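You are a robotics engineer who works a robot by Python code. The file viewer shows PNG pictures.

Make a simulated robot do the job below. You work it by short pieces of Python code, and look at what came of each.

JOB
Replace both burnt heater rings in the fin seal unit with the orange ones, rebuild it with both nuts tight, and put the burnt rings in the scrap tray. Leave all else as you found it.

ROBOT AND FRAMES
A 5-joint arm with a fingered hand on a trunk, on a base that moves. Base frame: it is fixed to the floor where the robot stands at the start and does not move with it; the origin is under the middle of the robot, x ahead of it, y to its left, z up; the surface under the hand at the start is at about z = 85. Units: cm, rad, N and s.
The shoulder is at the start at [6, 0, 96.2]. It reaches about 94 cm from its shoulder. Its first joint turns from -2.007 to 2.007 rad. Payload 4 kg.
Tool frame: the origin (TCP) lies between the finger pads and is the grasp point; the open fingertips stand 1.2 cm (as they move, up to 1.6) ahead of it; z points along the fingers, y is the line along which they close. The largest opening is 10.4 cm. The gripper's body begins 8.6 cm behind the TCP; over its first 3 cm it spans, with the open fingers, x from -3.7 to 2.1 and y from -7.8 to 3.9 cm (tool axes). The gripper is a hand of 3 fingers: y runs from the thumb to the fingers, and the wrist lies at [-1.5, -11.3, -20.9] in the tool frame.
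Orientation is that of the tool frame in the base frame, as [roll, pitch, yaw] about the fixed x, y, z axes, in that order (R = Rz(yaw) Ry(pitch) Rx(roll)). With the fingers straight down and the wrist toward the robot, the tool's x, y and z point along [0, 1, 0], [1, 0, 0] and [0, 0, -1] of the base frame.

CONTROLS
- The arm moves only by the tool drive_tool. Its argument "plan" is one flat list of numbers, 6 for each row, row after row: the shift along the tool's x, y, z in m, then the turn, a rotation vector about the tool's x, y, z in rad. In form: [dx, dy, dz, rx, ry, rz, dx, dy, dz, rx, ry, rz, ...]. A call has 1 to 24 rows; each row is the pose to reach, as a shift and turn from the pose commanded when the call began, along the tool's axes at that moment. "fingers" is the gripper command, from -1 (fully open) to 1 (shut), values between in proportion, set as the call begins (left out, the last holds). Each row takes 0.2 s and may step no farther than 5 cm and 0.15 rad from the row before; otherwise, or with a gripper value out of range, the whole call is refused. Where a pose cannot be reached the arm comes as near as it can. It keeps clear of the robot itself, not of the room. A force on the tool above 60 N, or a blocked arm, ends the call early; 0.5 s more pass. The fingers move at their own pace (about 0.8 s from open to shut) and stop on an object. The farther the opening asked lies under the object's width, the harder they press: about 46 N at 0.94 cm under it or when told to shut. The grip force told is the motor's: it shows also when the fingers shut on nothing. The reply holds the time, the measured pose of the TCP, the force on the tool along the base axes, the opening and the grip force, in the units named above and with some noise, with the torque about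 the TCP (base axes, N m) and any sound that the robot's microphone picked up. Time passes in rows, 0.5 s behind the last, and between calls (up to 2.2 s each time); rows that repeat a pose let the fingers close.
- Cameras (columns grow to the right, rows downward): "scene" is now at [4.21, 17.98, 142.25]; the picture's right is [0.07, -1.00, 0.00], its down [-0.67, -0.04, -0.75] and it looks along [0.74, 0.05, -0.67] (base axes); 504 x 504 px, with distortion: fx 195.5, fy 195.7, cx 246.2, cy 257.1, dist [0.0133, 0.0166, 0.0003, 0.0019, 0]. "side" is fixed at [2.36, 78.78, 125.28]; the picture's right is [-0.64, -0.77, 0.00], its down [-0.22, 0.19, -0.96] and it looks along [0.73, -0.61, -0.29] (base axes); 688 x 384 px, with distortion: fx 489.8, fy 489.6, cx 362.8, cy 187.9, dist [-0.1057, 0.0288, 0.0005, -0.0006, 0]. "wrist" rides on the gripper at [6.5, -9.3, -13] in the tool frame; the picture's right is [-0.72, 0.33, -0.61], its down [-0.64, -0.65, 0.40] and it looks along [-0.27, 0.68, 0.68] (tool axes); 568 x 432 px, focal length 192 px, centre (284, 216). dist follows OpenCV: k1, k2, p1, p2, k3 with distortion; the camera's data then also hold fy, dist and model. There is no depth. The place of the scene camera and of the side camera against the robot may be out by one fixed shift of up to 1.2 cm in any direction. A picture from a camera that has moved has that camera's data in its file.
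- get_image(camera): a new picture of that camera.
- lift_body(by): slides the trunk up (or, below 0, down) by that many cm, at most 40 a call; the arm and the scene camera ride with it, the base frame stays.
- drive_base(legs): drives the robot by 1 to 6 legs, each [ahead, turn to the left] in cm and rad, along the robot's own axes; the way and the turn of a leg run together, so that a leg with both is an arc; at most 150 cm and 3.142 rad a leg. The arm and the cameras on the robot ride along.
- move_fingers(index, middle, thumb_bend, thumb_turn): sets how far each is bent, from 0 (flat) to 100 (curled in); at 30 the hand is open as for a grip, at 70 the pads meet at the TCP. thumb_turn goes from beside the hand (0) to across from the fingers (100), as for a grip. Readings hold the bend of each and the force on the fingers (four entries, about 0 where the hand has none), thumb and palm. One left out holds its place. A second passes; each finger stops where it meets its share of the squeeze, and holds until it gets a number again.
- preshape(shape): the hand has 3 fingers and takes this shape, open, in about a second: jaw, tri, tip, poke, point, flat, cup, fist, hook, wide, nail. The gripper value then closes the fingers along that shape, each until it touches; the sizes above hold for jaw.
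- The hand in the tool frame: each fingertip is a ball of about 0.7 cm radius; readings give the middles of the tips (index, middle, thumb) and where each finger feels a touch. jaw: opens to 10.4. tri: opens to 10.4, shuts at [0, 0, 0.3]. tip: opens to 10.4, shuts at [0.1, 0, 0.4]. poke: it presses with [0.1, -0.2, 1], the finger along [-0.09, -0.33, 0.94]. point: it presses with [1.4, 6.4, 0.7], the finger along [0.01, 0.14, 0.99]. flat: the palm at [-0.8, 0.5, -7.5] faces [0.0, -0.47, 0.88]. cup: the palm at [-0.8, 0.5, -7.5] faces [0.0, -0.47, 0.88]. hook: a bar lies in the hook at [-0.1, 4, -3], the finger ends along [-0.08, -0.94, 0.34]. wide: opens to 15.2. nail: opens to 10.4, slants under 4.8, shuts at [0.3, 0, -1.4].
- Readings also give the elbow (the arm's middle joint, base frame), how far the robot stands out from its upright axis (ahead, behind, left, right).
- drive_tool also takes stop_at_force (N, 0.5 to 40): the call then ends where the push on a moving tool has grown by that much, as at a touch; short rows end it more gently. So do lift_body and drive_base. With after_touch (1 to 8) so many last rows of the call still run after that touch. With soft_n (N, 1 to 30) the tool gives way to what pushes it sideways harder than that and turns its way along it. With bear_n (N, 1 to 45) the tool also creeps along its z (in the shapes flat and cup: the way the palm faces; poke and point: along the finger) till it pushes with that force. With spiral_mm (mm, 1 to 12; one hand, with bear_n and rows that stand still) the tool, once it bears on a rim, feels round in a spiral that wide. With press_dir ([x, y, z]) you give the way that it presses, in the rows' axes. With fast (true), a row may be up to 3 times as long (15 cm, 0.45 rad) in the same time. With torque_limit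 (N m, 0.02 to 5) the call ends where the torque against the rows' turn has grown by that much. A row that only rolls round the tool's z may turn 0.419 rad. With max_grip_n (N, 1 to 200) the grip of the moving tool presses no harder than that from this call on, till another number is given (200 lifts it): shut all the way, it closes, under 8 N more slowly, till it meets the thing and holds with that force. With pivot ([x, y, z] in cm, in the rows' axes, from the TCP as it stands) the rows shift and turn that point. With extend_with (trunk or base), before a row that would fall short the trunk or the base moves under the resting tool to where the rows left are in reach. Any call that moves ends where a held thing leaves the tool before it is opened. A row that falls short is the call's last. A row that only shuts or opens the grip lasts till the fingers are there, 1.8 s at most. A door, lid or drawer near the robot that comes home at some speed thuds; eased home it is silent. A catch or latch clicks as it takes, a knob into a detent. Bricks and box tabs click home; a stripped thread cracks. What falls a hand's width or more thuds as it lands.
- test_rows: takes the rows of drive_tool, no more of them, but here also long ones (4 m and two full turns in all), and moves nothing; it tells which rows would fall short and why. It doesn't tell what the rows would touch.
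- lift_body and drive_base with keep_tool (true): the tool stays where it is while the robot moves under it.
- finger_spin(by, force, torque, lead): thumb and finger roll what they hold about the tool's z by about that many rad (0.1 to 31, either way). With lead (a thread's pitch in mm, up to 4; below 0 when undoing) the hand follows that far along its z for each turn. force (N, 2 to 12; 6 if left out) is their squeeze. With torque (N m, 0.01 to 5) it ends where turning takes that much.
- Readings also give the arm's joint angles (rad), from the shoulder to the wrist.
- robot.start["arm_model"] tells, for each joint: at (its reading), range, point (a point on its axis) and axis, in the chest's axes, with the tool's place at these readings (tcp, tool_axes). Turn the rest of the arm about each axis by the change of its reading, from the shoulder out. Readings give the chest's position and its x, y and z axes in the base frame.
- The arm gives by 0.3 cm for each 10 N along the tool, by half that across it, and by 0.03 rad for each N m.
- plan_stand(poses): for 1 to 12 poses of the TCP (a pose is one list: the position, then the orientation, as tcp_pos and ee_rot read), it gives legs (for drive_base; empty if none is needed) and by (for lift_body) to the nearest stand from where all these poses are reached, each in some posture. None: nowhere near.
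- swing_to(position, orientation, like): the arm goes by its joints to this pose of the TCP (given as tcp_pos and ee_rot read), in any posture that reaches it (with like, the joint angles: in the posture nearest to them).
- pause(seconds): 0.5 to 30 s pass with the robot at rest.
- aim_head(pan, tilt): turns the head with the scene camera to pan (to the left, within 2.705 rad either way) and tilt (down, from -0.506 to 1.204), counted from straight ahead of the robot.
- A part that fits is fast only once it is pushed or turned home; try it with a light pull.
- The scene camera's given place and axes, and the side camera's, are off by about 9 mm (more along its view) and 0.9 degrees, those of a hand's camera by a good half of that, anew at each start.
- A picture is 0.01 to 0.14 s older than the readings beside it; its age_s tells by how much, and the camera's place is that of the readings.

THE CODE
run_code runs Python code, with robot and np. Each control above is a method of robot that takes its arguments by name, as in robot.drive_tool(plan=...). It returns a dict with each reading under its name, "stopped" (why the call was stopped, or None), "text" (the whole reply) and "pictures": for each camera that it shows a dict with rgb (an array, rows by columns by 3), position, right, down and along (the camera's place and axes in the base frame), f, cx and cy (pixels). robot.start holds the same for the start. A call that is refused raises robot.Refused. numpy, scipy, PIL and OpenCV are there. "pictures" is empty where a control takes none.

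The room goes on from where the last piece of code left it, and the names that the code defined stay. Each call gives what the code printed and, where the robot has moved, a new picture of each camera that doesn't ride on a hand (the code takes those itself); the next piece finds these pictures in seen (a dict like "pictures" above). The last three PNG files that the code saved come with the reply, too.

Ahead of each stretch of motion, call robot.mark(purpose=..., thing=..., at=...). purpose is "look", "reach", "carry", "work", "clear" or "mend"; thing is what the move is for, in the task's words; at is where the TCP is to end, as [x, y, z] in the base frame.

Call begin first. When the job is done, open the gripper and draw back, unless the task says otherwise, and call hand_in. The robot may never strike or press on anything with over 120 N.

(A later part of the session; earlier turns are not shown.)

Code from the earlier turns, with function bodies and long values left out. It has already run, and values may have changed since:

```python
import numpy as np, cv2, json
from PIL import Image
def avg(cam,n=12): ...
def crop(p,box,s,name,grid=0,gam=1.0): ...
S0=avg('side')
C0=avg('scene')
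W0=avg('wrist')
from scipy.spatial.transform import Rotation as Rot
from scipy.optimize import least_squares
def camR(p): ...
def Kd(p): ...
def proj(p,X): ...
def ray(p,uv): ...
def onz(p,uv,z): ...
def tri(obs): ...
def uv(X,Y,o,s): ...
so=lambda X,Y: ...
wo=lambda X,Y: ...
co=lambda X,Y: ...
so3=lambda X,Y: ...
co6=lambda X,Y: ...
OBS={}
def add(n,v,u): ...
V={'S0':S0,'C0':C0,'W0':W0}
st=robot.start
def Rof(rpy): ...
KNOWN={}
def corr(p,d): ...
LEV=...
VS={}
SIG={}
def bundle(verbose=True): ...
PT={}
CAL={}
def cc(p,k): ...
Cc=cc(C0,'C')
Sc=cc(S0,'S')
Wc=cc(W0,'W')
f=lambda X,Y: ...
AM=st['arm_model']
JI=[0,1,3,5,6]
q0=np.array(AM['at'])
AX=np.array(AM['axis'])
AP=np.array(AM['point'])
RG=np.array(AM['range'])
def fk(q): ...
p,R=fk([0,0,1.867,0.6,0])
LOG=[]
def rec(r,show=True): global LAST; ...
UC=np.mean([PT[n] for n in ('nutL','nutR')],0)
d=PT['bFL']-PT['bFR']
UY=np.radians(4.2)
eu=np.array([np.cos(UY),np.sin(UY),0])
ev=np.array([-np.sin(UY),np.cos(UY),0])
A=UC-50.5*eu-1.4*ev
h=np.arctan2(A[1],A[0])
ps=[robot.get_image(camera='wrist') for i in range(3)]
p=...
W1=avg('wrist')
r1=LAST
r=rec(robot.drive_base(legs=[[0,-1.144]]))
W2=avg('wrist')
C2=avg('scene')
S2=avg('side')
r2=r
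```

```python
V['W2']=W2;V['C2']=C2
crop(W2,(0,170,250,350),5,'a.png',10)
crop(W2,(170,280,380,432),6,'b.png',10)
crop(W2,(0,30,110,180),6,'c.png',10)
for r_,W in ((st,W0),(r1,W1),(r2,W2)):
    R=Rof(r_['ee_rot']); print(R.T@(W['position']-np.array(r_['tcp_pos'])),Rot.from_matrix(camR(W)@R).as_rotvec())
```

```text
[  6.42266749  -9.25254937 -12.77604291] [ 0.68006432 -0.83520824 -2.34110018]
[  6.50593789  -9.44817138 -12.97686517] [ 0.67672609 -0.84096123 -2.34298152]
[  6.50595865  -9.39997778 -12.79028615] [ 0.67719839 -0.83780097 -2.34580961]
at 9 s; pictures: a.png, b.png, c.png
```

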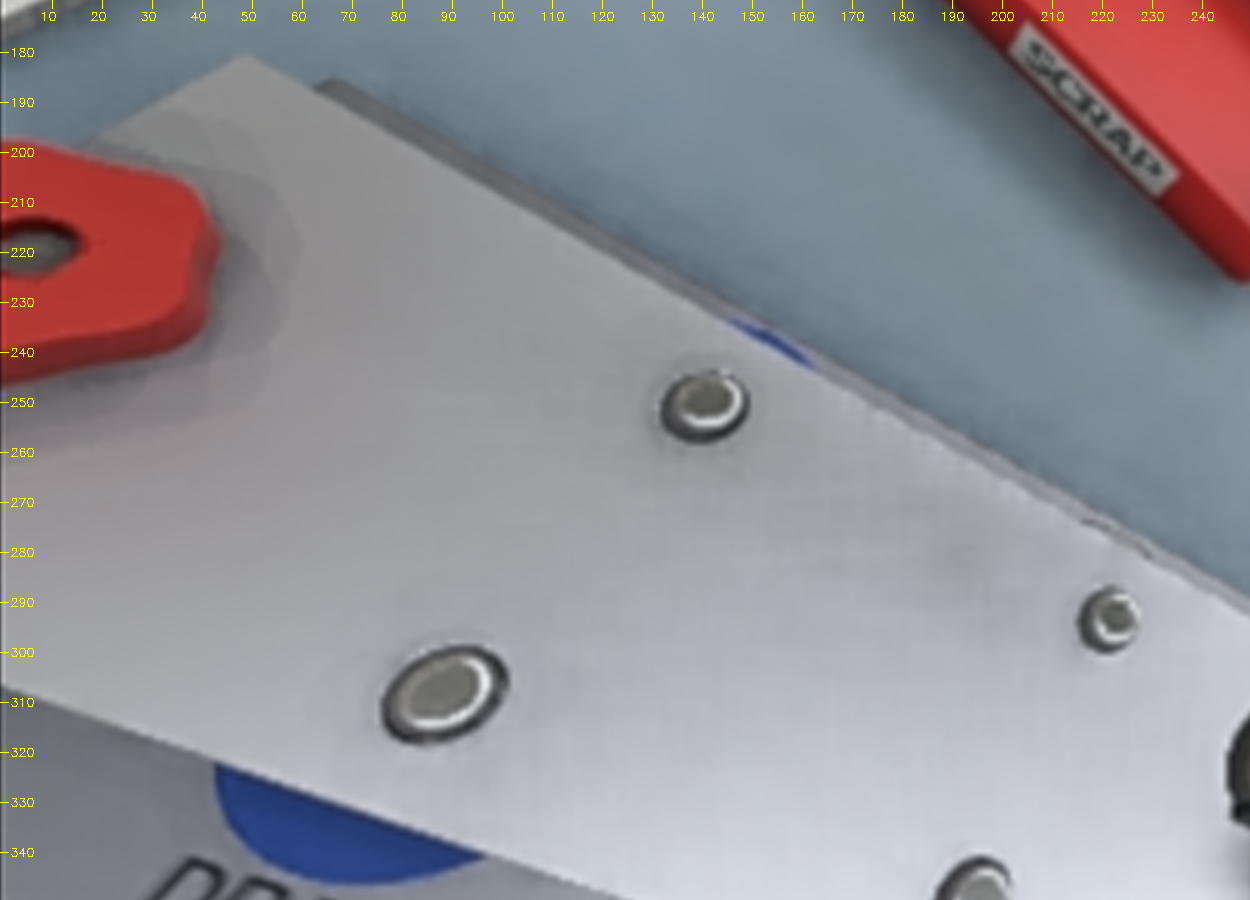

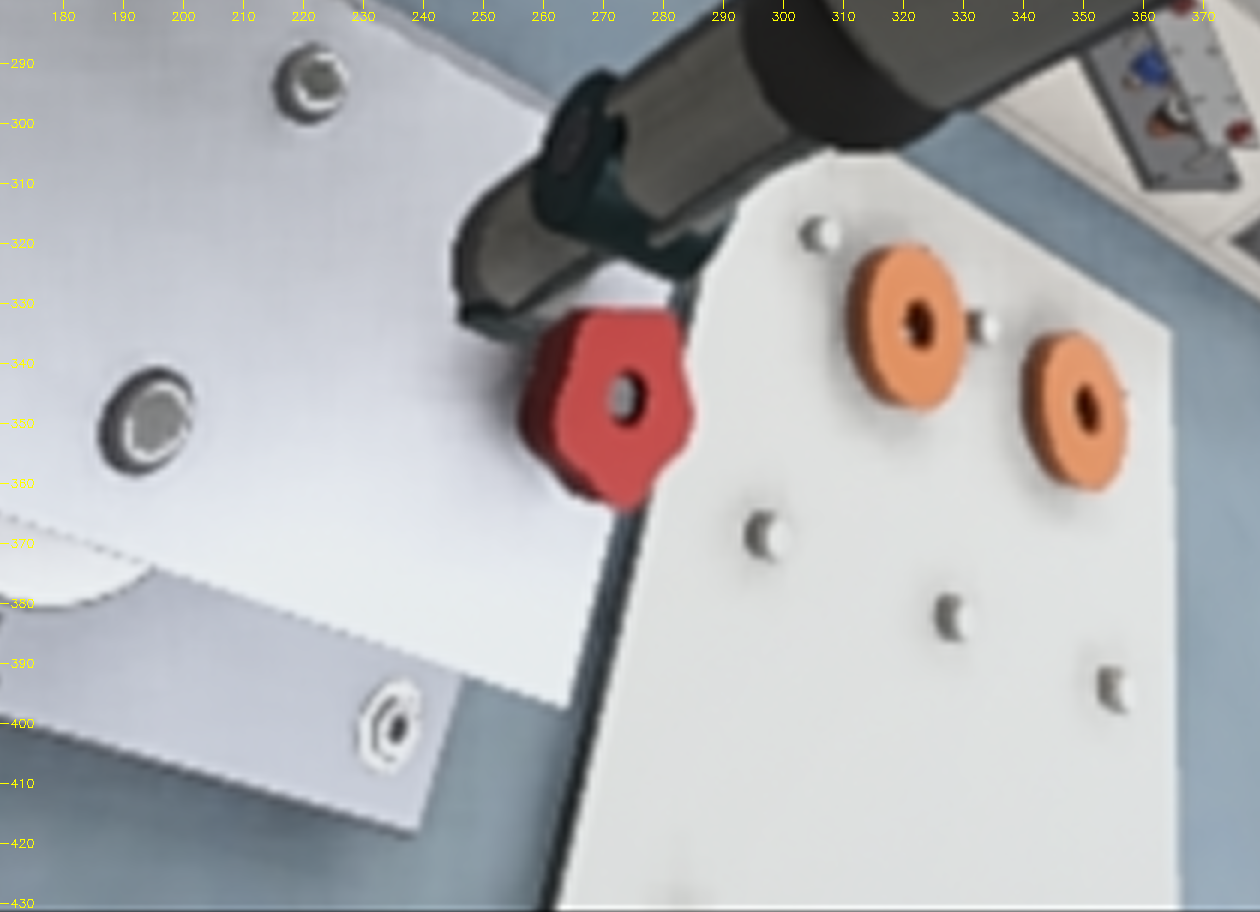

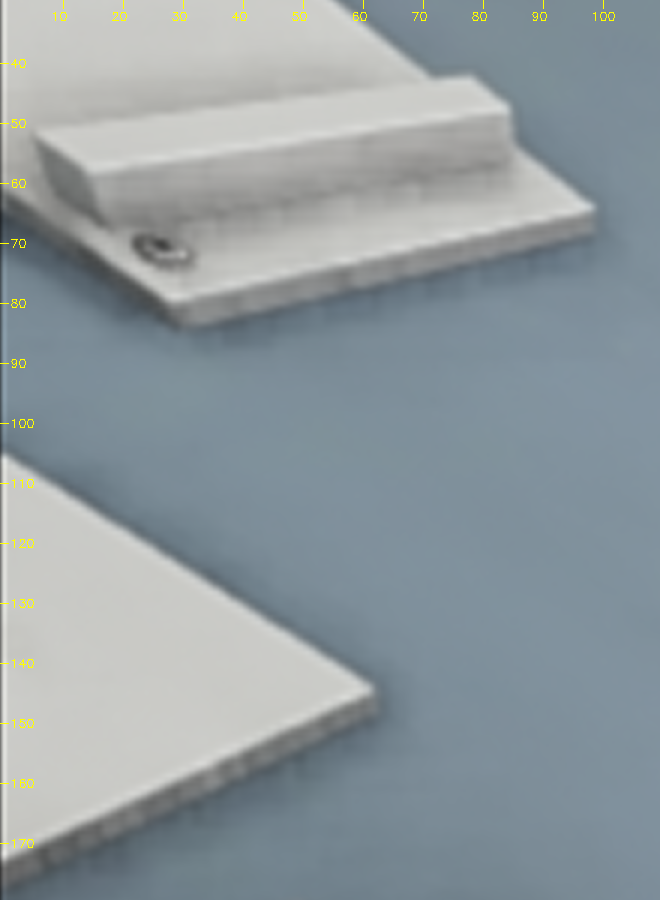

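```python
def addm(v,o,s,sig=None,**kw):
    for n,a in kw.items():
        add(n,v,uv(*a,o,s))
        if sig: SIG[(n,v)]=sig
addm('W2',(0,170),5,nutL=(33,247),pBL=(247,54),shLB=(706,398),shLF=(446,691),shRB=(1114,616))
addm('W2',(170,280),6,shRF=(154,420),nutR=(628,397),pFR=(568,710),bFR=(417,836),sFR=(398,727),ring1=(920,325),ring2=(1088,409),rBR=(1172,331),r20=(828,232),r21=(988,326),r10=(776,535),r11=(960,618),r12=(1123,691))
addm('W2',(0,30),6,kFR=(172,301),kBR=(597,207),lBR=(378,690),railRFR=(92,173),railRFL=(35,134),railRBR=(512,107),railRBL=(471,75))
addm('W1',(270,280),7,lFL=(134,316),lBL=(640,268),kFL=(669,90),kFR=(834,772),kBR=(968,692),l00=(282,480),l10=(470,440),l20=(619,411),l01=(320,886),l11=(526,793),l21=(681,721),railLFL=(726,131),railLFR=(728,160),railLBL=(838,130),railLBR=(845,155),railRFL=(859,678),railRFR=(869,710),railRBL=(980,619),railRBR=(990,648))
addm('C2',(130,190),5,nutL=(656,437),nutR=(1009,429),pBL=(627,410),pFL=(634,501),pFR=(1050,493),pBR=(1005,401),bFL=(605,598),bFR=(1062,589),bBL=(598,446),lFL=(195,668),lFR=(543,659),lBR=(546,412),lBL=(271,417),kFL=(217,378),kFR=(452,373),kBR=(461,298),ring1=(1156,433),ring2=(1264,429),rFL=(1154,651),rBL=(1029,401),rBR=(1309,396),sBL=(619,453),sFL=(626,575),sFR=(1035,568))
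addm('W2',(0,0),2.4,sig=1.0,tBL=(548,314),tBR=(679,458),tFR=(610,531),tFL=(450,354))
for n in ('tBL','tBR','tFR','tFL'):
    for k in OBS[n]: SIG[(n,k)]=1.2
LEV['rail']=['railRFR','railRFL','railRBR','railRBL','railLFL','railLFR','railLBL','railLBR']
for k in ('W0','W1','W2','C2'): VS[k]=(0.05,0.001)
bundle()
for n in ['nutL','nutR','pBL','pFL','pFR','pBR','shLB','shLF','shRB','shRF','ring1','ring2','r02','l02','tBL','tBR','tFR','tFL']+LEV['rail']: print(n,PT[n].round(2))
for k,e in CAL['E'].items(): print(k,e[:3].round(2),np.degrees(e[3:]).round(2))
```

```text
S [-0.75  0.54  0.64] [ 0.35  0.24 -0.14]
C [-0.57 -1.32 -0.59] [-0.05  0.62 -0.75]
W [-0.16 -0.31 -0.4 ] [ 0.39  0.05 -0.04]
{'nut': np.float64(94.79), 'plate': np.float64(92.88), 'base': np.float64(86.36), 'scr': np.float64(86.77), 'sh': np.float64(93.32), 'ring': np.float64(86.76), 'board': np.float64(85.48), 'peg': np.float64(86.16), 'tray': np.float64(88.12), 'rack': np.float64(85.43), 'rail': np.float64(86.83)}
S0 rms 0.22 []
C0 rms 0.25 []
W0 rms 0.19 []
W1 rms 0.17 []
W2 rms 0.48 [('tFR', array([3.4, 0. ]))]
C2 rms 0.25 []
nutL [66.21 52.6  94.79]
nutR [67.71 29.11 94.79]
pBL [70.26 54.59 92.88]
pFL [61.83 54.04 92.88]
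pFR [63.63 27.12 92.88]
pBR [72.   27.72 92.88]
shLB [69.31 45.57 93.32]
shLF [64.02 45.17 93.32]
shRB [69.87 36.6  93.33]
shRF [64.59 36.23 93.32]
ring1 [75.03 14.06 86.77]
ring2 [75.84  5.83 86.76]
r02 [61.96  2.02 86.16]
l02 [57.82 63.83 86.16]
tBL [98.17 50.91 88.12]
tBR [95.78 34.63 88.12]
tFR [84.66 35.95 88.12]
tFL [87.36 52.48 88.12]
railRFR [81.67 71.6  86.82]
railRFL [81.55 72.45 86.83]
railRBR [90.69 72.24 86.83]
railRBL [90.56 73.11 86.84]
railLFL [80.66 88.45 86.83]
railLFR [80.35 87.44 86.83]
railLBL [89.53 89.13 86.83]
railLBR [89.58 88.18 86.83]
W0 [-0.   -0.01 -0.04] [-0.02  0.02  0.04]
W1 [-0.02 -0.01  0.  ] [-0.01  0.01 -0.02]
W2 [0.02 0.01 0.03] [ 0.03 -0.03 -0.02]
C2 [ 0.    0.01 -0.01] [0.03 0.01 0.03]
at 9 s; pictures: none, as the robot has not moved
```

```python
RB=np.array([[0,1,0],[1,0,0],[0,0,-1.]])
SH=np.array([22.35,35.83])
def Rz(a): return Rot.from_rotvec([0,0,a]).as_matrix()
AXT=np.array([0,0.6018,0.7986]); WR=np.array([-1.5,-11.3,-20.9])
def ori(p,pitch=0.,roll=0.):
    R=Rot.from_rotvec([0,-pitch,0]).as_matrix()@RB@Rot.from_rotvec(AXT*roll).as_matrix()
    lat=-(R@WR)[1]; d=np.array(p[:2])-SH
    return Rz(np.arctan2(d[1],d[0])-np.arcsin(lat/np.linalg.norm(d)))@R
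def meas(r=None):
    r=r or LAST; return np.array(r['tcp_pos'],float),Rof(r['ee_rot'])
CMD=dict(p=np.array([72.8,35.92,101.9]),R=Rof([np.pi,0.006,1.5495]),pitch=0.,roll=0.)
def rows_of(poses):
    out=[]
    for p,R in poses: out+=list(CMD['R'].T@(p-CMD['p'])/100)+list(Rot.from_matrix(CMD['R'].T@R).as_rotvec())
    return [float(x) for x in out]
def path(wps,step=3.5,rad=2.0,nmin=2):
    P=[np.r_[CMD['p'],CMD['pitch'],CMD['roll']]]+[np.r_[w,np.zeros(5-len(w))] for w in wps]
    pts=[P[0]]
    for a,b,c in zip(P,P[1:],P[2:]):
        la=np.linalg.norm((b-a)[:3]); lc=np.linalg.norm((c-b)[:3]); 
        s=b+(a-b)*min(0.5,rad/max(la,1e-6)); e=b+(c-b)*min(0.5,rad/max(lc,1e-6))
        pts+=[(1-t)**2*s+2*t*(1-t)*b+t*t*e for t in np.linspace(0,1,9)]
    pts=np.array(pts+[P[-1]]); L=np.r_[0,np.cumsum(np.linalg.norm(np.diff(pts,axis=0)*[1,1,1,30,30],axis=1)+1e-9)]
    n=max(nmin,int(np.ceil(L[-1]/step))+1); n=min(n,24)
    w=np.minimum(np.minimum(np.arange(n)+0.6,np.arange(n)[::-1]+0.5),1.6); s=np.cumsum(w)/w.sum()*L[-1]
    Q=np.array([np.interp(s,L,pts[:,i]) for i in range(5)]).T
    return Q
def brief(r):
    p,R=meas(r); e=Rot.from_matrix(R@CMD['R'].T).as_rotvec()
    print('t',r['t'],'stop',r['stopped'],'tcp',p,'err',(p-CMD['p']).round(2),np.degrees(e).round(2),'F',r['force'],'M',r['wrist_torque'],'w',r['gripper_width'],'g',r['grasp_force'],'q',r['joint angles'],'chestz',r['chest position'][2])
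    print('   tips',r['fingertips'],'ff',r['finger forces'])
    known=('t:','tcp_pos','ee_rot','force:','wrist_torque','gripper_width','grasp_force','shape','bend','finger forces','fingertips','joint angles','elbow','trunk','robot x','stands','chest','head pan')
    for l in r['text'].split('\n'):
        if not l.startswith(known): print('   >>',l)
def move(wps,step=3.5,rad=2.0,nmin=2,hold=0,**kw):
    Q=path(wps,step,rad,nmin); Q=np.vstack([Q]+[Q[-1:]]*hold)
    poses=[(q[:3],ori(q[:3],q[3],q[4])) for q in Q]
    r=rec(robot.drive_tool(plan=rows_of(poses),**kw),False)
    CMD.update(p=poses[-1][0].copy(),R=poses[-1][1],pitch=Q[-1,3],roll=Q[-1,4]); brief(r)
    return r
def test(wps,**k):
    Q=path(wps,**k); print(robot.test_rows(plan=rows_of([(q[:3],ori(q[:3],q[3],q[4])) for q in Q]))['text'])
def fing(w): return float(np.clip(1-2*w/10.4,-1,1))
test([[67.6,29.1,98.5],[67.6,29.1,94.6]])
robot.mark(purpose='reach',thing='right nut',at=[67.7,29.0,94.6])
r=rec(robot.preshape(shape='tip'),False); brief(r)
r=move([[68.5,30,99.5],[67.7,29.0,97.5]],fingers=fing(5.2))
W3=avg('wrist');S3=avg('side');r3=r
crop(W3,(170,170,400,380),5,'a.png',10); crop(S3,(290,130,410,260),8,'b.png',10)
```

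```text
every row is in reach
fingertips at the last pose, as now bent (base frame): [[73.4, 28.6, 94.3], [73.2, 26.9, 94.2], [61.8, 30.1, 94.4]]
t 9.6 stop None tcp [ 72.83  35.97 101.93] err [0.03 0.05 0.03] [-0.06  0.04  0.2 ] F [-0.2, -0.4, 0.6] M [0.0, 0.0, 0.0] w 9.79 g 0.1 q [0.014, 0.014, 0.0, 1.868, 0.0, 0.616, -0.012] chestz 96.21
   tips [[-0.03, 5.74, 0.19], [-0.93, -0.31, -4.19], [-0.08, -5.92, 0.24]] ff [0.0, 0.0, 0.0, 0.1, 0.1, 0.0]
t 11.0 stop None tcp [67.77 29.1  97.58] err [0.07 0.1  0.08] [-0.04 -0.2  -0.03] F [-0.2, 0.4, 0.5] M [0.0, 0.03, -0.02] w 5.42 g 2.5 q [0.169, -0.084, 0.0, 2.098, 0.0, 0.478, -0.002] chestz 96.21
   tips [[0.09, 3.22, 0.53], [-0.83, -0.43, -4.71], [0.01, -3.54, 0.32]] ff [0.0, 0.0, 0.0, 0.0, 0.0, 0.0]
   >> joints allow a turn about the tool's z of: [0.0, 0.0]
at 11 s; pictures: scene, side, a.png, b.png
```

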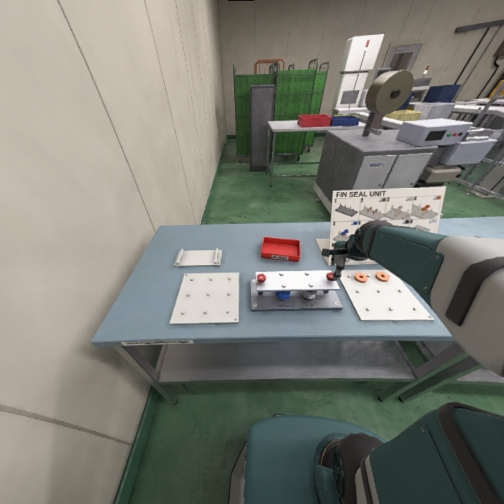

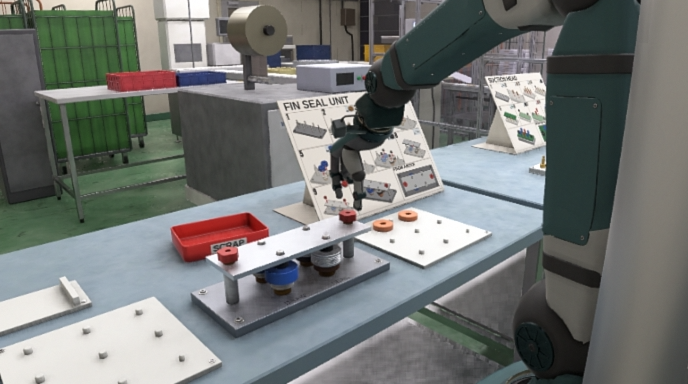

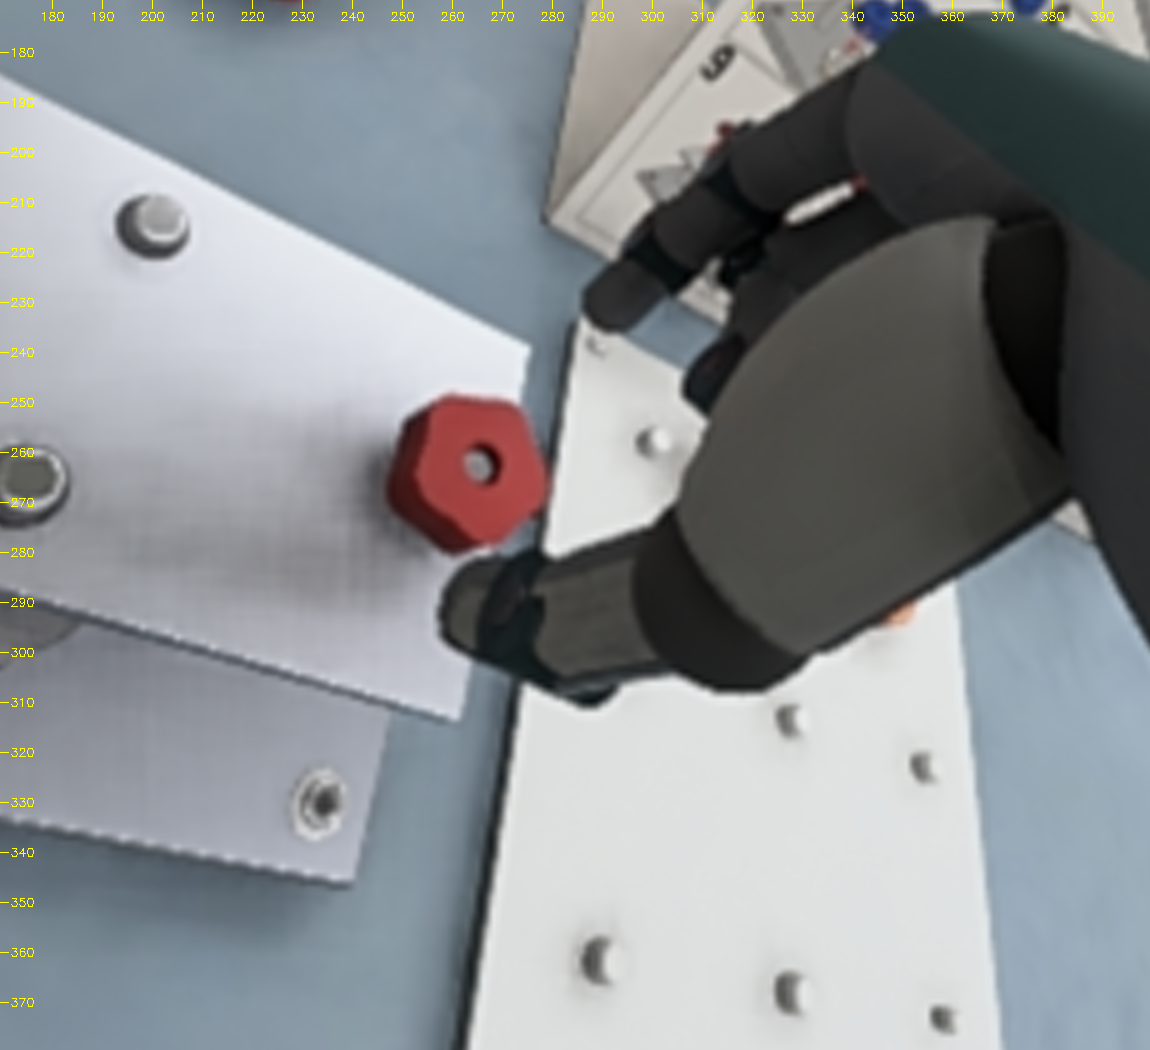

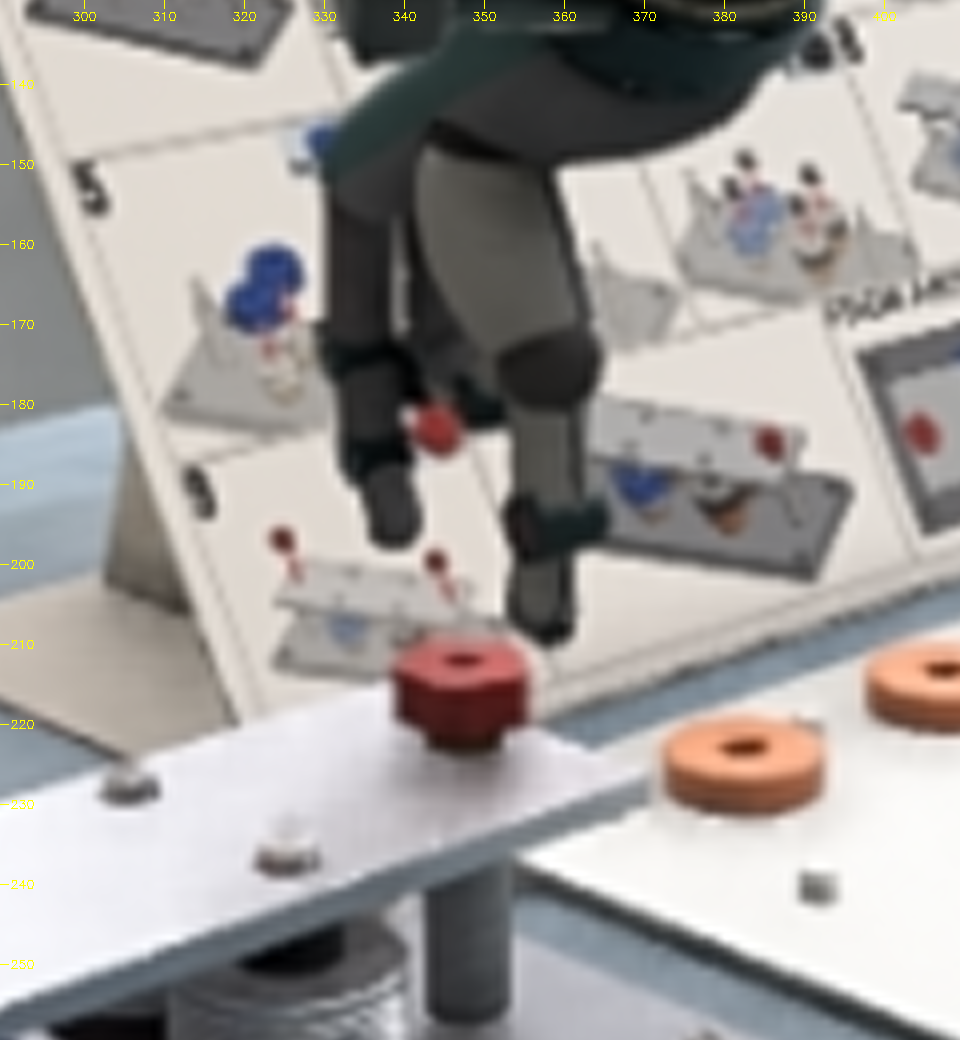

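```python
V['W3']=W3; VS['W3']=(0.05,0.001)
addm('W3',(170,170),5,nutR=(481,463),shRB=(162,214),shRF=(32,476),pBR=(531,346),pFR=(460,720),bFR=(354,881),sFR=(323,803),r20=(659,441),r11=(796,719),r12=(929,767),r00=(609,960),r01=(799,994),r02=(949,1019))
p,R=meas(r3); p=(p+CMD['p'])/2; R=CMD['R']
tp=p+np.array(r3['fingertips'])@R.T
KNOWN['idx3']=(tp[0],0.08);KNOWN['thb3']=(tp[2],0.08)
addm('W3',(170,170),5,idx3=(613,302),thb3=(476,612)); addm('S0',(290,130),8,idx3=(394,520),thb3=(541,612))
bundle()
for n in ['nutL','nutR','shRB','shRF','idx3','thb3']: print(n,PT[n].round(2))
print(tp)
for k,e in CAL['E'].items(): print(k,e[:3].round(2),np.degrees(e[3:]).round(2))
```

```text
S [-0.76  0.56  0.71] [ 0.34  0.22 -0.14]
C [-0.55 -1.29 -0.56] [-0.06  0.61 -0.75]
W [-0.2  -0.25 -0.42] [ 0.39  0.02 -0.03]
{'nut': np.float64(94.77), 'plate': np.float64(92.88), 'base': np.float64(86.35), 'scr': np.float64(86.77), 'sh': np.float64(93.32), 'ring': np.float64(86.76), 'board': np.float64(85.48), 'peg': np.float64(86.16), 'tray': np.float64(88.13), 'rack': np.float64(85.43), 'rail': np.float64(86.83)}
S0 rms 0.22 []
C0 rms 0.25 []
W0 rms 0.19 []
W1 rms 0.17 []
W2 rms 0.48 [('tFR', array([3.3, 0. ]))]
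C2 rms 0.25 []
W3 rms 0.21 []
nutL [66.21 52.56 94.78]
nutR [67.69 29.09 94.77]
shRB [69.9  36.54 93.33]
shRF [64.6  36.18 93.32]
idx3 [70.98 28.46 97.15]
thb3 [64.2  29.75 97.09]
[[ 70.91801018  28.55507963  97.01      ]
 [ 67.16172987  28.31164957 102.25      ]
 [ 64.25540537  29.70124587  97.22      ]]
W0 [ 0.02 -0.05 -0.02] [-0.02  0.    0.03]
W1 [-0.02 -0.01  0.01] [-0.01  0.01 -0.02]
W2 [ 0.06 -0.01  0.07] [ 0.02 -0.05 -0.04]
C2 [ 0.01  0.01 -0.01] [0.03 0.   0.03]
W3 [-0.07  0.06 -0.05] [0.03 0.03 0.03]
at 11 s; pictures: none, as the robot has not moved
```

```python
nR=np.array([67.72,29.05,94.6])
r=move([nR],step=2.0,fingers=fing(4.2))
Wa=avg('wrist',4)
robot.mark(purpose='work',thing='right nut',at=[67.72,29.05,94.8])
r=rec(robot.finger_spin(by=-6.28,force=10,lead=-1.5),False); brief(r)
W4=avg('wrist');S4=avg('side')
crop(Wa,(210,190,350,330),6,'c.png',10);crop(W4,(210,190,350,330),6,'a.png',10); crop(S4,(310,180,390,250),12,'b.png',10)
```

```text
t 12.1 stop None tcp [67.63 29.   94.5 ] err [-0.09 -0.05 -0.1 ] [-0.04 -0.2  -0.1 ] F [-0.3, 0.3, 0.5] M [-0.02, -0.01, 0.04] w 4.04 g 0.0 q [0.169, -0.051, 0.0, 2.155, 0.0, 0.387, -0.002] chestz 96.21
   tips [[-0.02, 2.8, 0.47], [-0.83, -0.43, -4.71], [-0.03, -2.82, 0.34]] ff [0.0, 0.1, 0.1, 0.1, 0.1, 0.0]
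   >> joints allow a turn about the tool's z of: [0.0, 0.0]
t 15.8 stop the wrist has no room to roll tcp [67.64 28.95 94.5 ] err [-0.08 -0.1  -0.1 ] [-0.04 -0.2  -0.1 ] F [0.1, -2.1, -0.4] M [-0.02, 0.03, 0.0] w 2.7 g 10.5 q [0.171, -0.051, 0.0, 2.155, 0.0, 0.387, -0.002] chestz 96.21
   tips [[0.05, 1.88, 0.4], [-0.95, -0.29, -5.85], [-0.06, -2.23, 0.28]] ff [9.6, 0.1, 0.0, 0.1, 8.7, 0.0]
   >> mean force: [0.28, -1.25, -0.03]
   >> touch: [[0.1, 1.42, 0.41], -, [0.16, -1.54, 0.31]]
   >> fingers rolled: 0.0
   >> strokes: 0
   >> stopped: the wrist has no room to roll
at 16 s; pictures: scene, side, c.png, a.png, b.png
```

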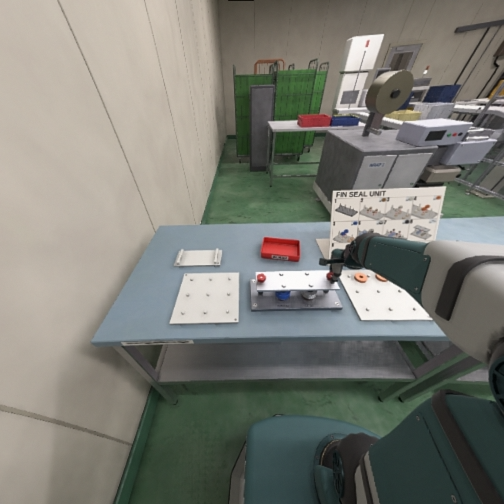

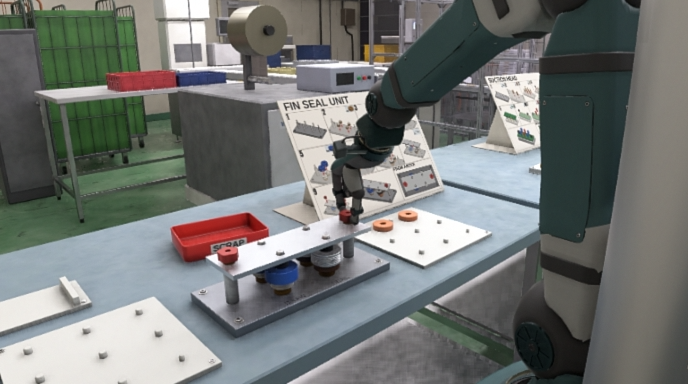

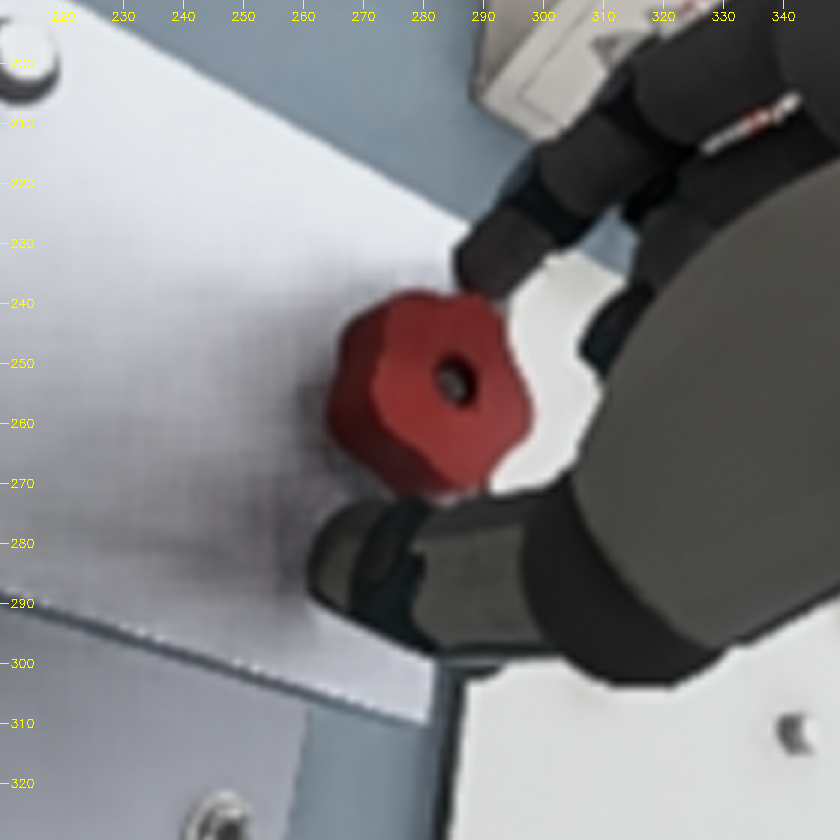

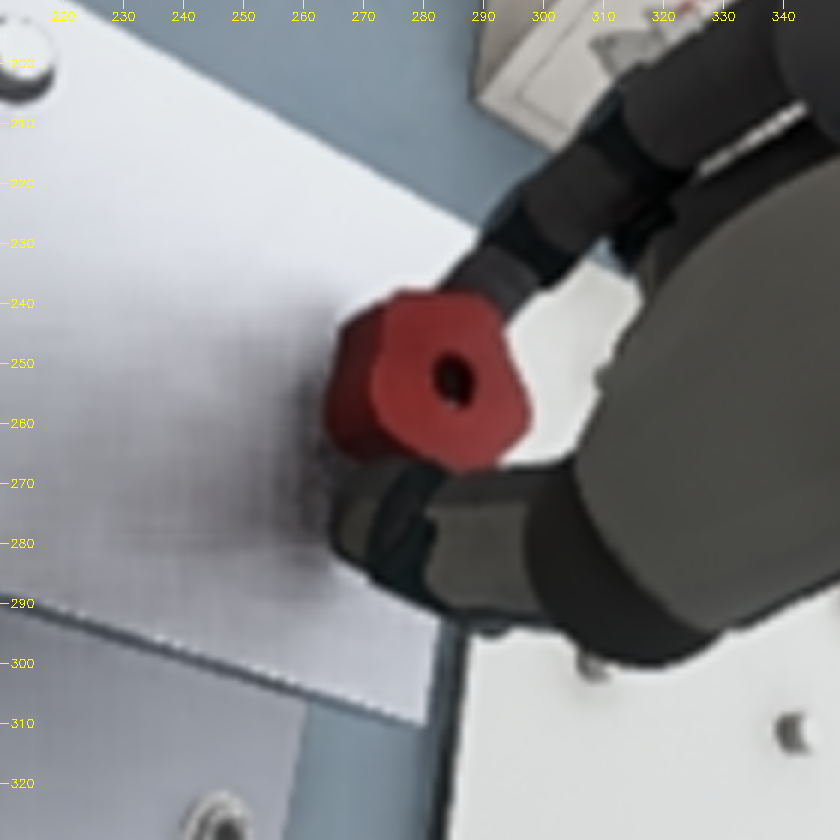

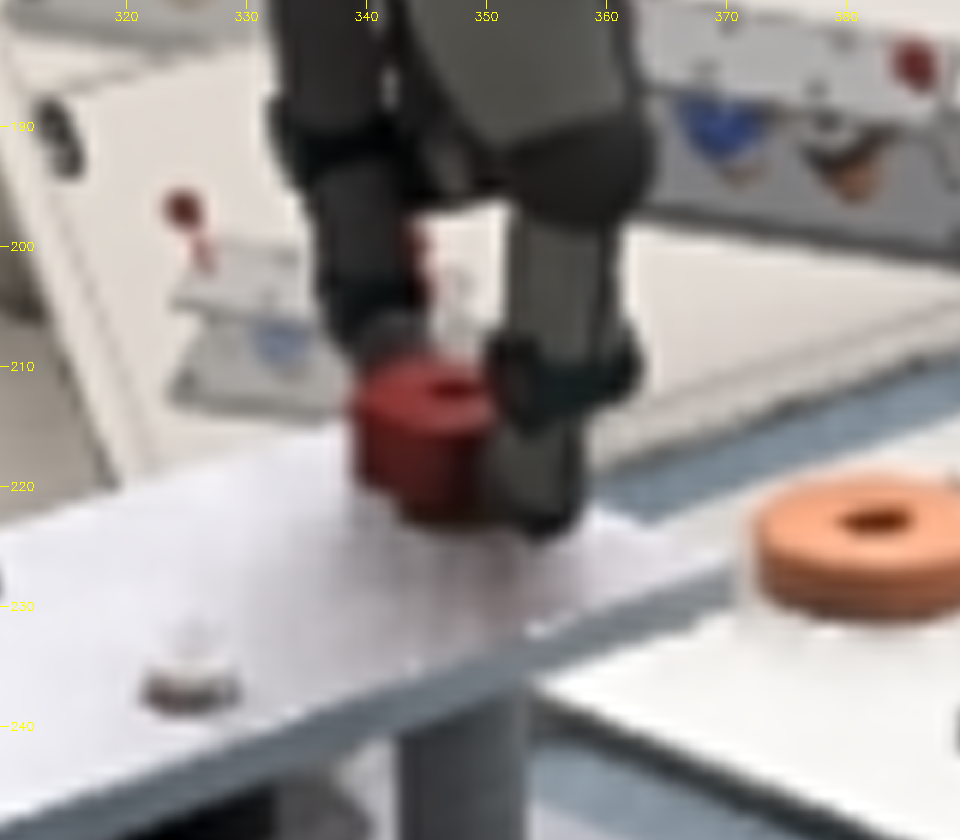

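```python
try:
    r=rec(robot.finger_spin(by=-1.26,force=10),False); brief(r)
except robot.Refused as e: print('refused',e)
W5=avg('wrist',6); crop(W5,(210,190,350,330),6,'a.png',10)
```

```text
t 22.8 stop None tcp [67.64 28.97 94.53] err [-0.08 -0.08 -0.07] [-0.15 -0.18 -0.1 ] F [-0.6, 0.1, 0.2] M [0.0, -0.04, 0.01] w 3.72 g 0.1 q [0.169, -0.051, 0.0, 2.155, 0.0, 0.387, -0.002] chestz 96.21
   tips [[0.09, 2.32, 0.45], [-0.88, -0.31, -5.09], [0.03, -2.62, 0.28]] ff [0.1, 0.0, 0.0, 0.0, 0.0, 0.0]
   >> fingers rolled: -1.239
   >> strokes: 3
at 23 s; pictures: scene, side, a.png
```

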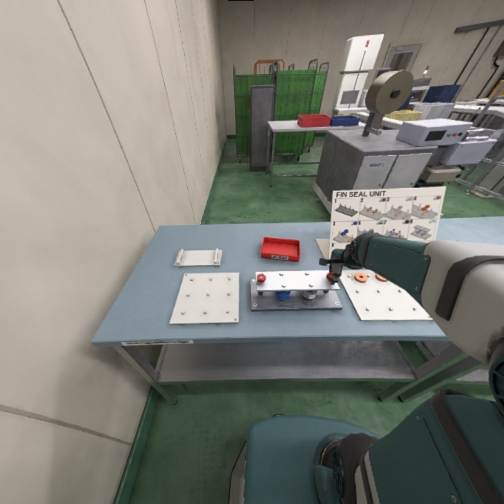

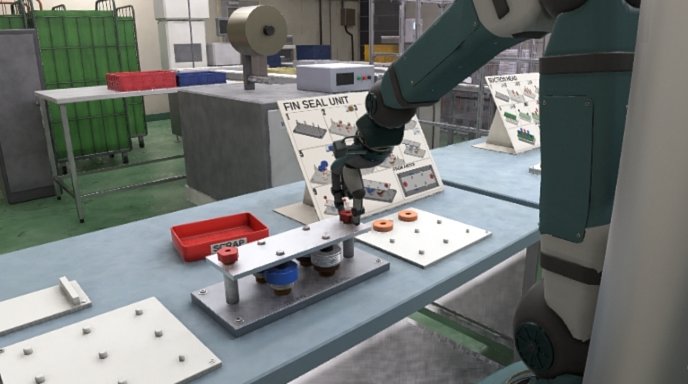

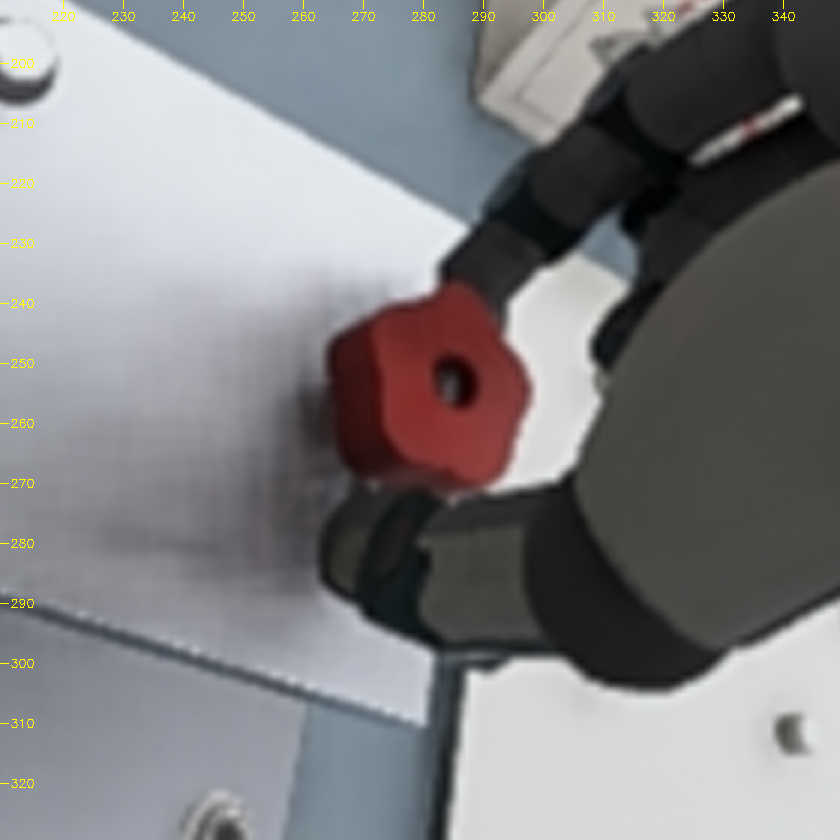

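```python
def topview(p,c,z,half=2.5,res=0.0125,k='W',raw=False):
    q=p if raw else cc(p,k); n=int(2*half/res); g=(np.arange(n)-n/2+0.5)*res
    X=np.stack([c[0]-g[:,None]+0*g[None,:],c[1]-g[None,:]+0*g[:,None],np.full((n,n),z)],-1)
    U=proj(q,X.reshape(-1,3)).reshape(n,n,2).astype(np.float32)
    im=cv2.remap(np.asarray(p['rgb'],np.float32),U[...,0],U[...,1],cv2.INTER_CUBIC)
    return np.clip(im,0,255).astype(np.uint8)
def tv(p,c,z,half=2.5,res=0.0125,k='W',circ=(),gam=0.7,raw=False):
    im=topview(p,c,z,half,res,k,raw); im=(255*(im/255.)**gam).astype(np.uint8).copy(); n=im.shape[0]
    for r_ in circ: cv2.circle(im,(n*8-8,n*8-8),int(r_/res*16),(0,255,0),1,cv2.LINE_AA,4)
    cv2.drawMarker(im,(n//2,n//2),(0,255,255),cv2.MARKER_CROSS,10,1); return im
def save(ims,name='a.png'): Image.fromarray(np.hstack(ims)).save(name)
save([tv(p,PT['nutR'],94.77,circ=(0.42,1.55)) for p in (W3,Wa,W5)])
```

```text
at 23 s; pictures: a.png
```

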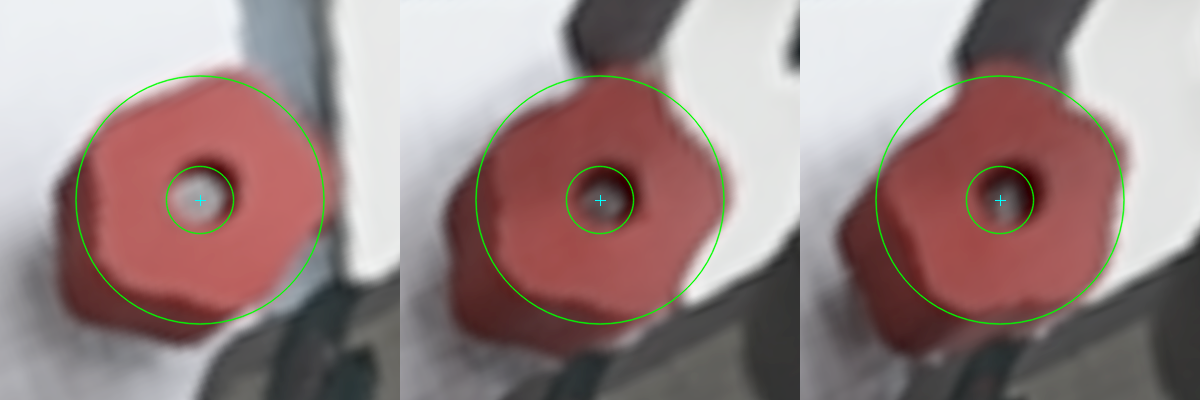

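```python
r=rec(robot.finger_spin(by=-6.28,force=8,lead=-1.5),False); brief(r)
W6=avg('wrist',6); S6=avg('side',6)
save([tv(p,PT['nutR'],94.77,circ=(0.42,1.55)) for p in (Wa,W5,W6)])
```

```text
t 25.6 stop the wrist has no room to roll tcp [67.64 28.99 94.55] err [-0.08 -0.06 -0.05] [-0.15 -0.18 -0.1 ] F [0.2, -0.3, 1.2] M [0.02, -0.01, 0.02] w 2.37 g 7.6 q [0.169, -0.051, 0.0, 2.155, 0.0, 0.387, -0.002] chestz 96.21
   tips [[0.01, 1.85, 0.38], [-0.8, -0.33, -5.78], [-0.01, -2.17, 0.32]] ff [7.0, 0.0, 0.0, 0.0, 7.1, 0.0]
   >> mean force: [-0.22, 0.07, 0.28]
   >> touch: [[0.0, 1.3, 0.38], -, [0.02, -1.53, 0.32]]
   >> fingers rolled: 0.0
   >> strokes: 0
   >> stopped: the wrist has no room to roll
at 26 s; pictures: scene, side, a.png
```

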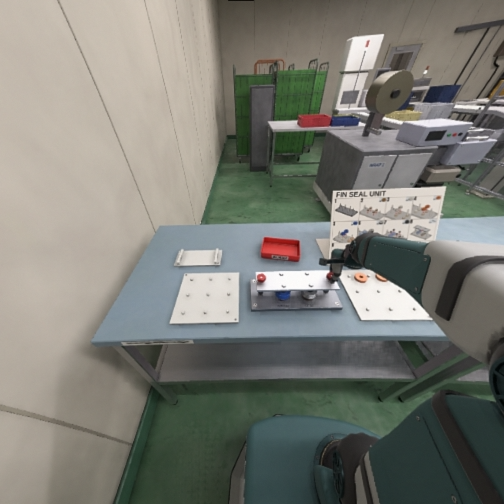

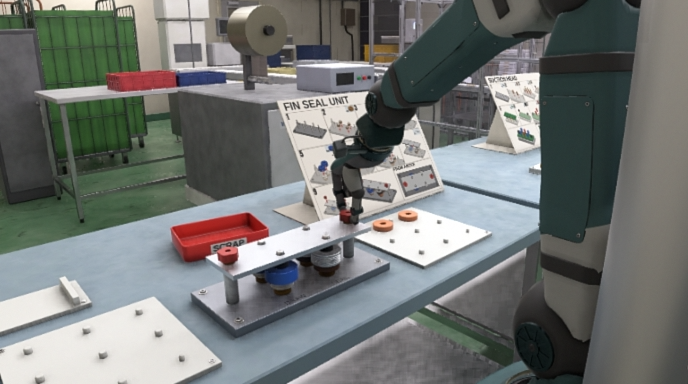

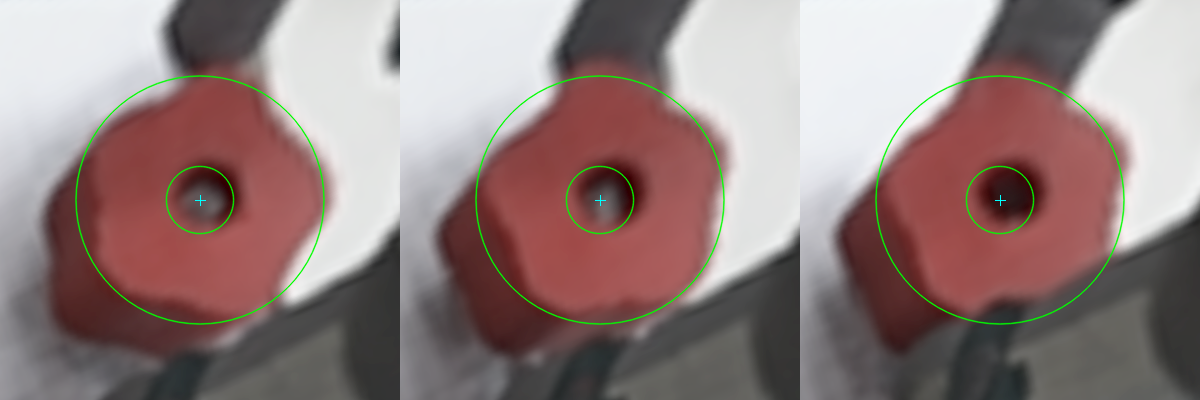

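```python
r=rec(robot.finger_spin(by=-5.0,force=8),False); brief(r)
W7=avg('wrist',6); S7=avg('side',6)
save([tv(p,PT['nutR'],94.77,circ=(0.42,1.55)) for p in (Wa,W5,W7)])
a=crop(S4,(330,200,370,232),15,'b.png',10); b=crop(S7,(330,200,370,232),15,'b.png',10); save([a,b],'b.png')
```

```text
t 44.2 stop None tcp [67.72 29.01 94.46] err [ 0.   -0.04 -0.14] [-0.04 -0.2  -0.1 ] F [0.4, -0.1, 0.4] M [0.01, 0.0, 0.01] w 3.48 g 0.0 q [0.169, -0.051, 0.0, 2.154, 0.0, 0.389, 0.0] chestz 96.21
   tips [[0.14, 2.32, 0.36], [-0.85, -0.33, -5.07], [-0.24, -2.6, 0.32]] ff [0.0, 0.0, 0.0, 0.0, 0.0, 0.0]
   >> fingers rolled: -4.974
   >> strokes: 9
at 44 s; pictures: scene, side, a.png, b.png
```

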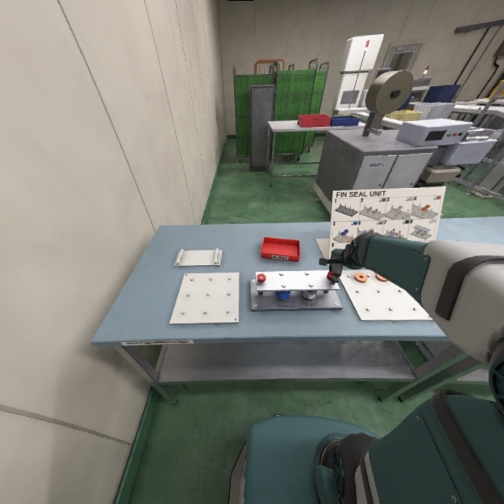

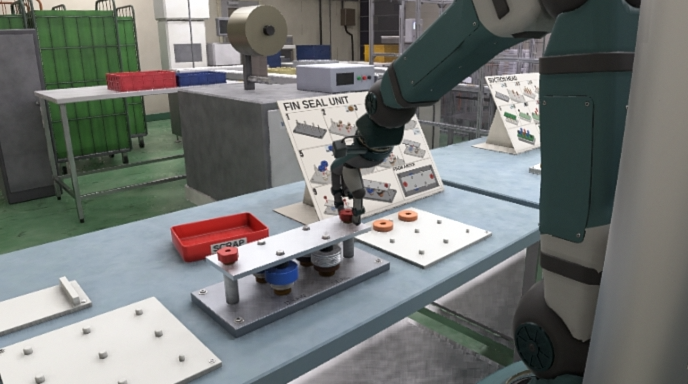

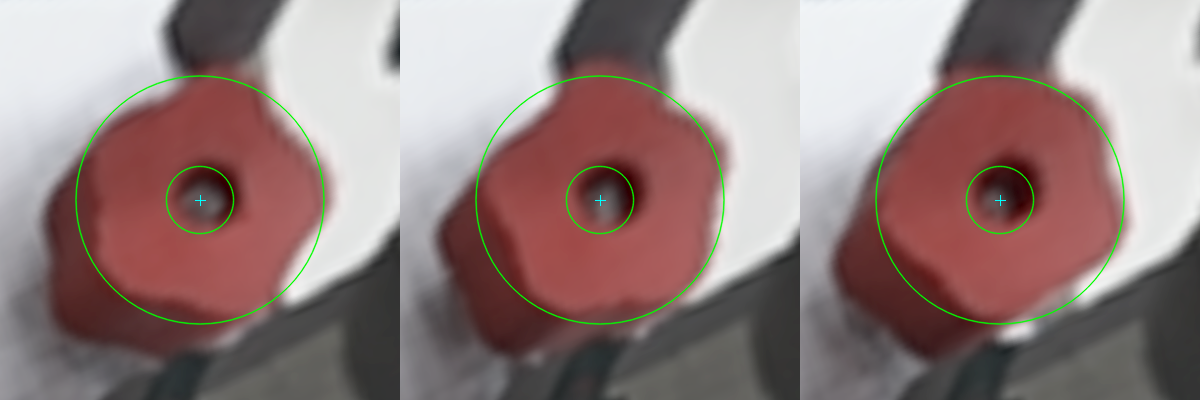

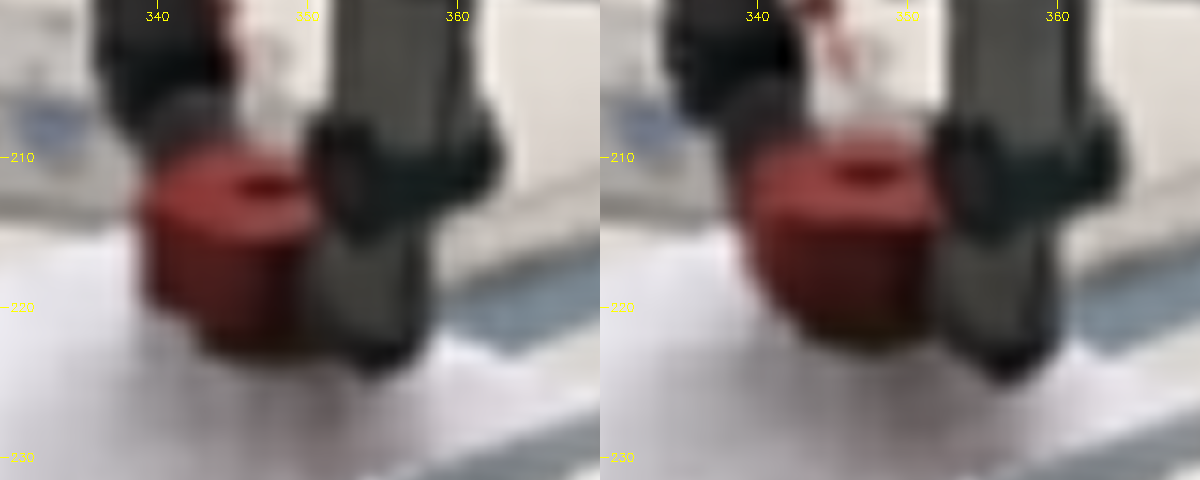

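```python
def holez(S,P,z0):
    # height of a nut's top from the dark hole in the side picture
    q=cc(S,'S'); u=proj(q,[P[0],P[1],z0])[0]
    im=cv2.resize(np.asarray(S['rgb'],np.float32)[...,0],None,fx=8,fy=8,interpolation=cv2.INTER_CUBIC)
    for it in range(5):
        cx,cy=(u+0.5)*8-0.5; ys,xs=np.mgrid[int(cy)-13:int(cy)+14,int(cx)-22:int(cx)+23]
        w=im[ys,xs]; w=np.clip(np.percentile(w,45)-w,0,None)
        u=(np.array([(w*xs).sum(),(w*ys).sum()])/w.sum()+0.5)/8-0.5
    zs=np.arange(93,98,0.005); e=proj(q,np.c_[np.full_like(zs,P[0]),np.full_like(zs,P[1]),zs])
    i=np.argmin(np.abs(e[:,1]-u[1])); return round(zs[i],3),round(u[0]-e[i,0],2)
print([holez(S,PT['nutR'],94.8) for S in (S0,S2,S3,S4,S6,S7)])
r=rec(robot.finger_spin(by=-6.6,force=8),False); brief(r)
W8=avg('wrist',6); S8=avg('side',6); print(holez(S8,PT['nutR'],95.05))
save([tv(p,PT['nutR'],94.77,circ=(0.42,1.55)) for p in (Wa,W7,W8)])
a=crop(S7,(330,200,370,232),15,'b.png',10); b=crop(S8,(330,200,370,232),15,'b.png',10); save([a,b],'b.png')
```

```text
[(np.float64(94.85), np.float64(0.05)), (np.float64(94.85), np.float64(0.07)), (np.float64(94.845), np.float64(-0.01)), (np.float64(95.115), np.float64(6.67)), (np.float64(95.115), np.float64(6.81)), (np.float64(95.03), np.float64(0.26))]
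t 71.0 stop None tcp [67.72 29.01 94.46] err [ 0.   -0.04 -0.14] [-0.04 -0.2  -0.1 ] F [0.2, 0.0, 0.0] M [-0.02, 0.01, -0.02] w 3.56 g 0.0 q [0.169, -0.051, 0.0, 2.154, 0.0, 0.389, 0.0] chestz 96.21
   tips [[-0.02, 2.22, 0.42], [-0.8, -0.34, -5.19], [0.01, -2.56, 0.21]] ff [0.1, 0.0, 0.0, 0.0, 0.0, 0.1]
   >> mean force: [-0.76, -0.63, 0.07]
   >> fingers rolled: -6.597
   >> strokes: 12
(np.float64(95.245), np.float64(0.27))
at 71 s; pictures: scene, side, a.png, b.png
```

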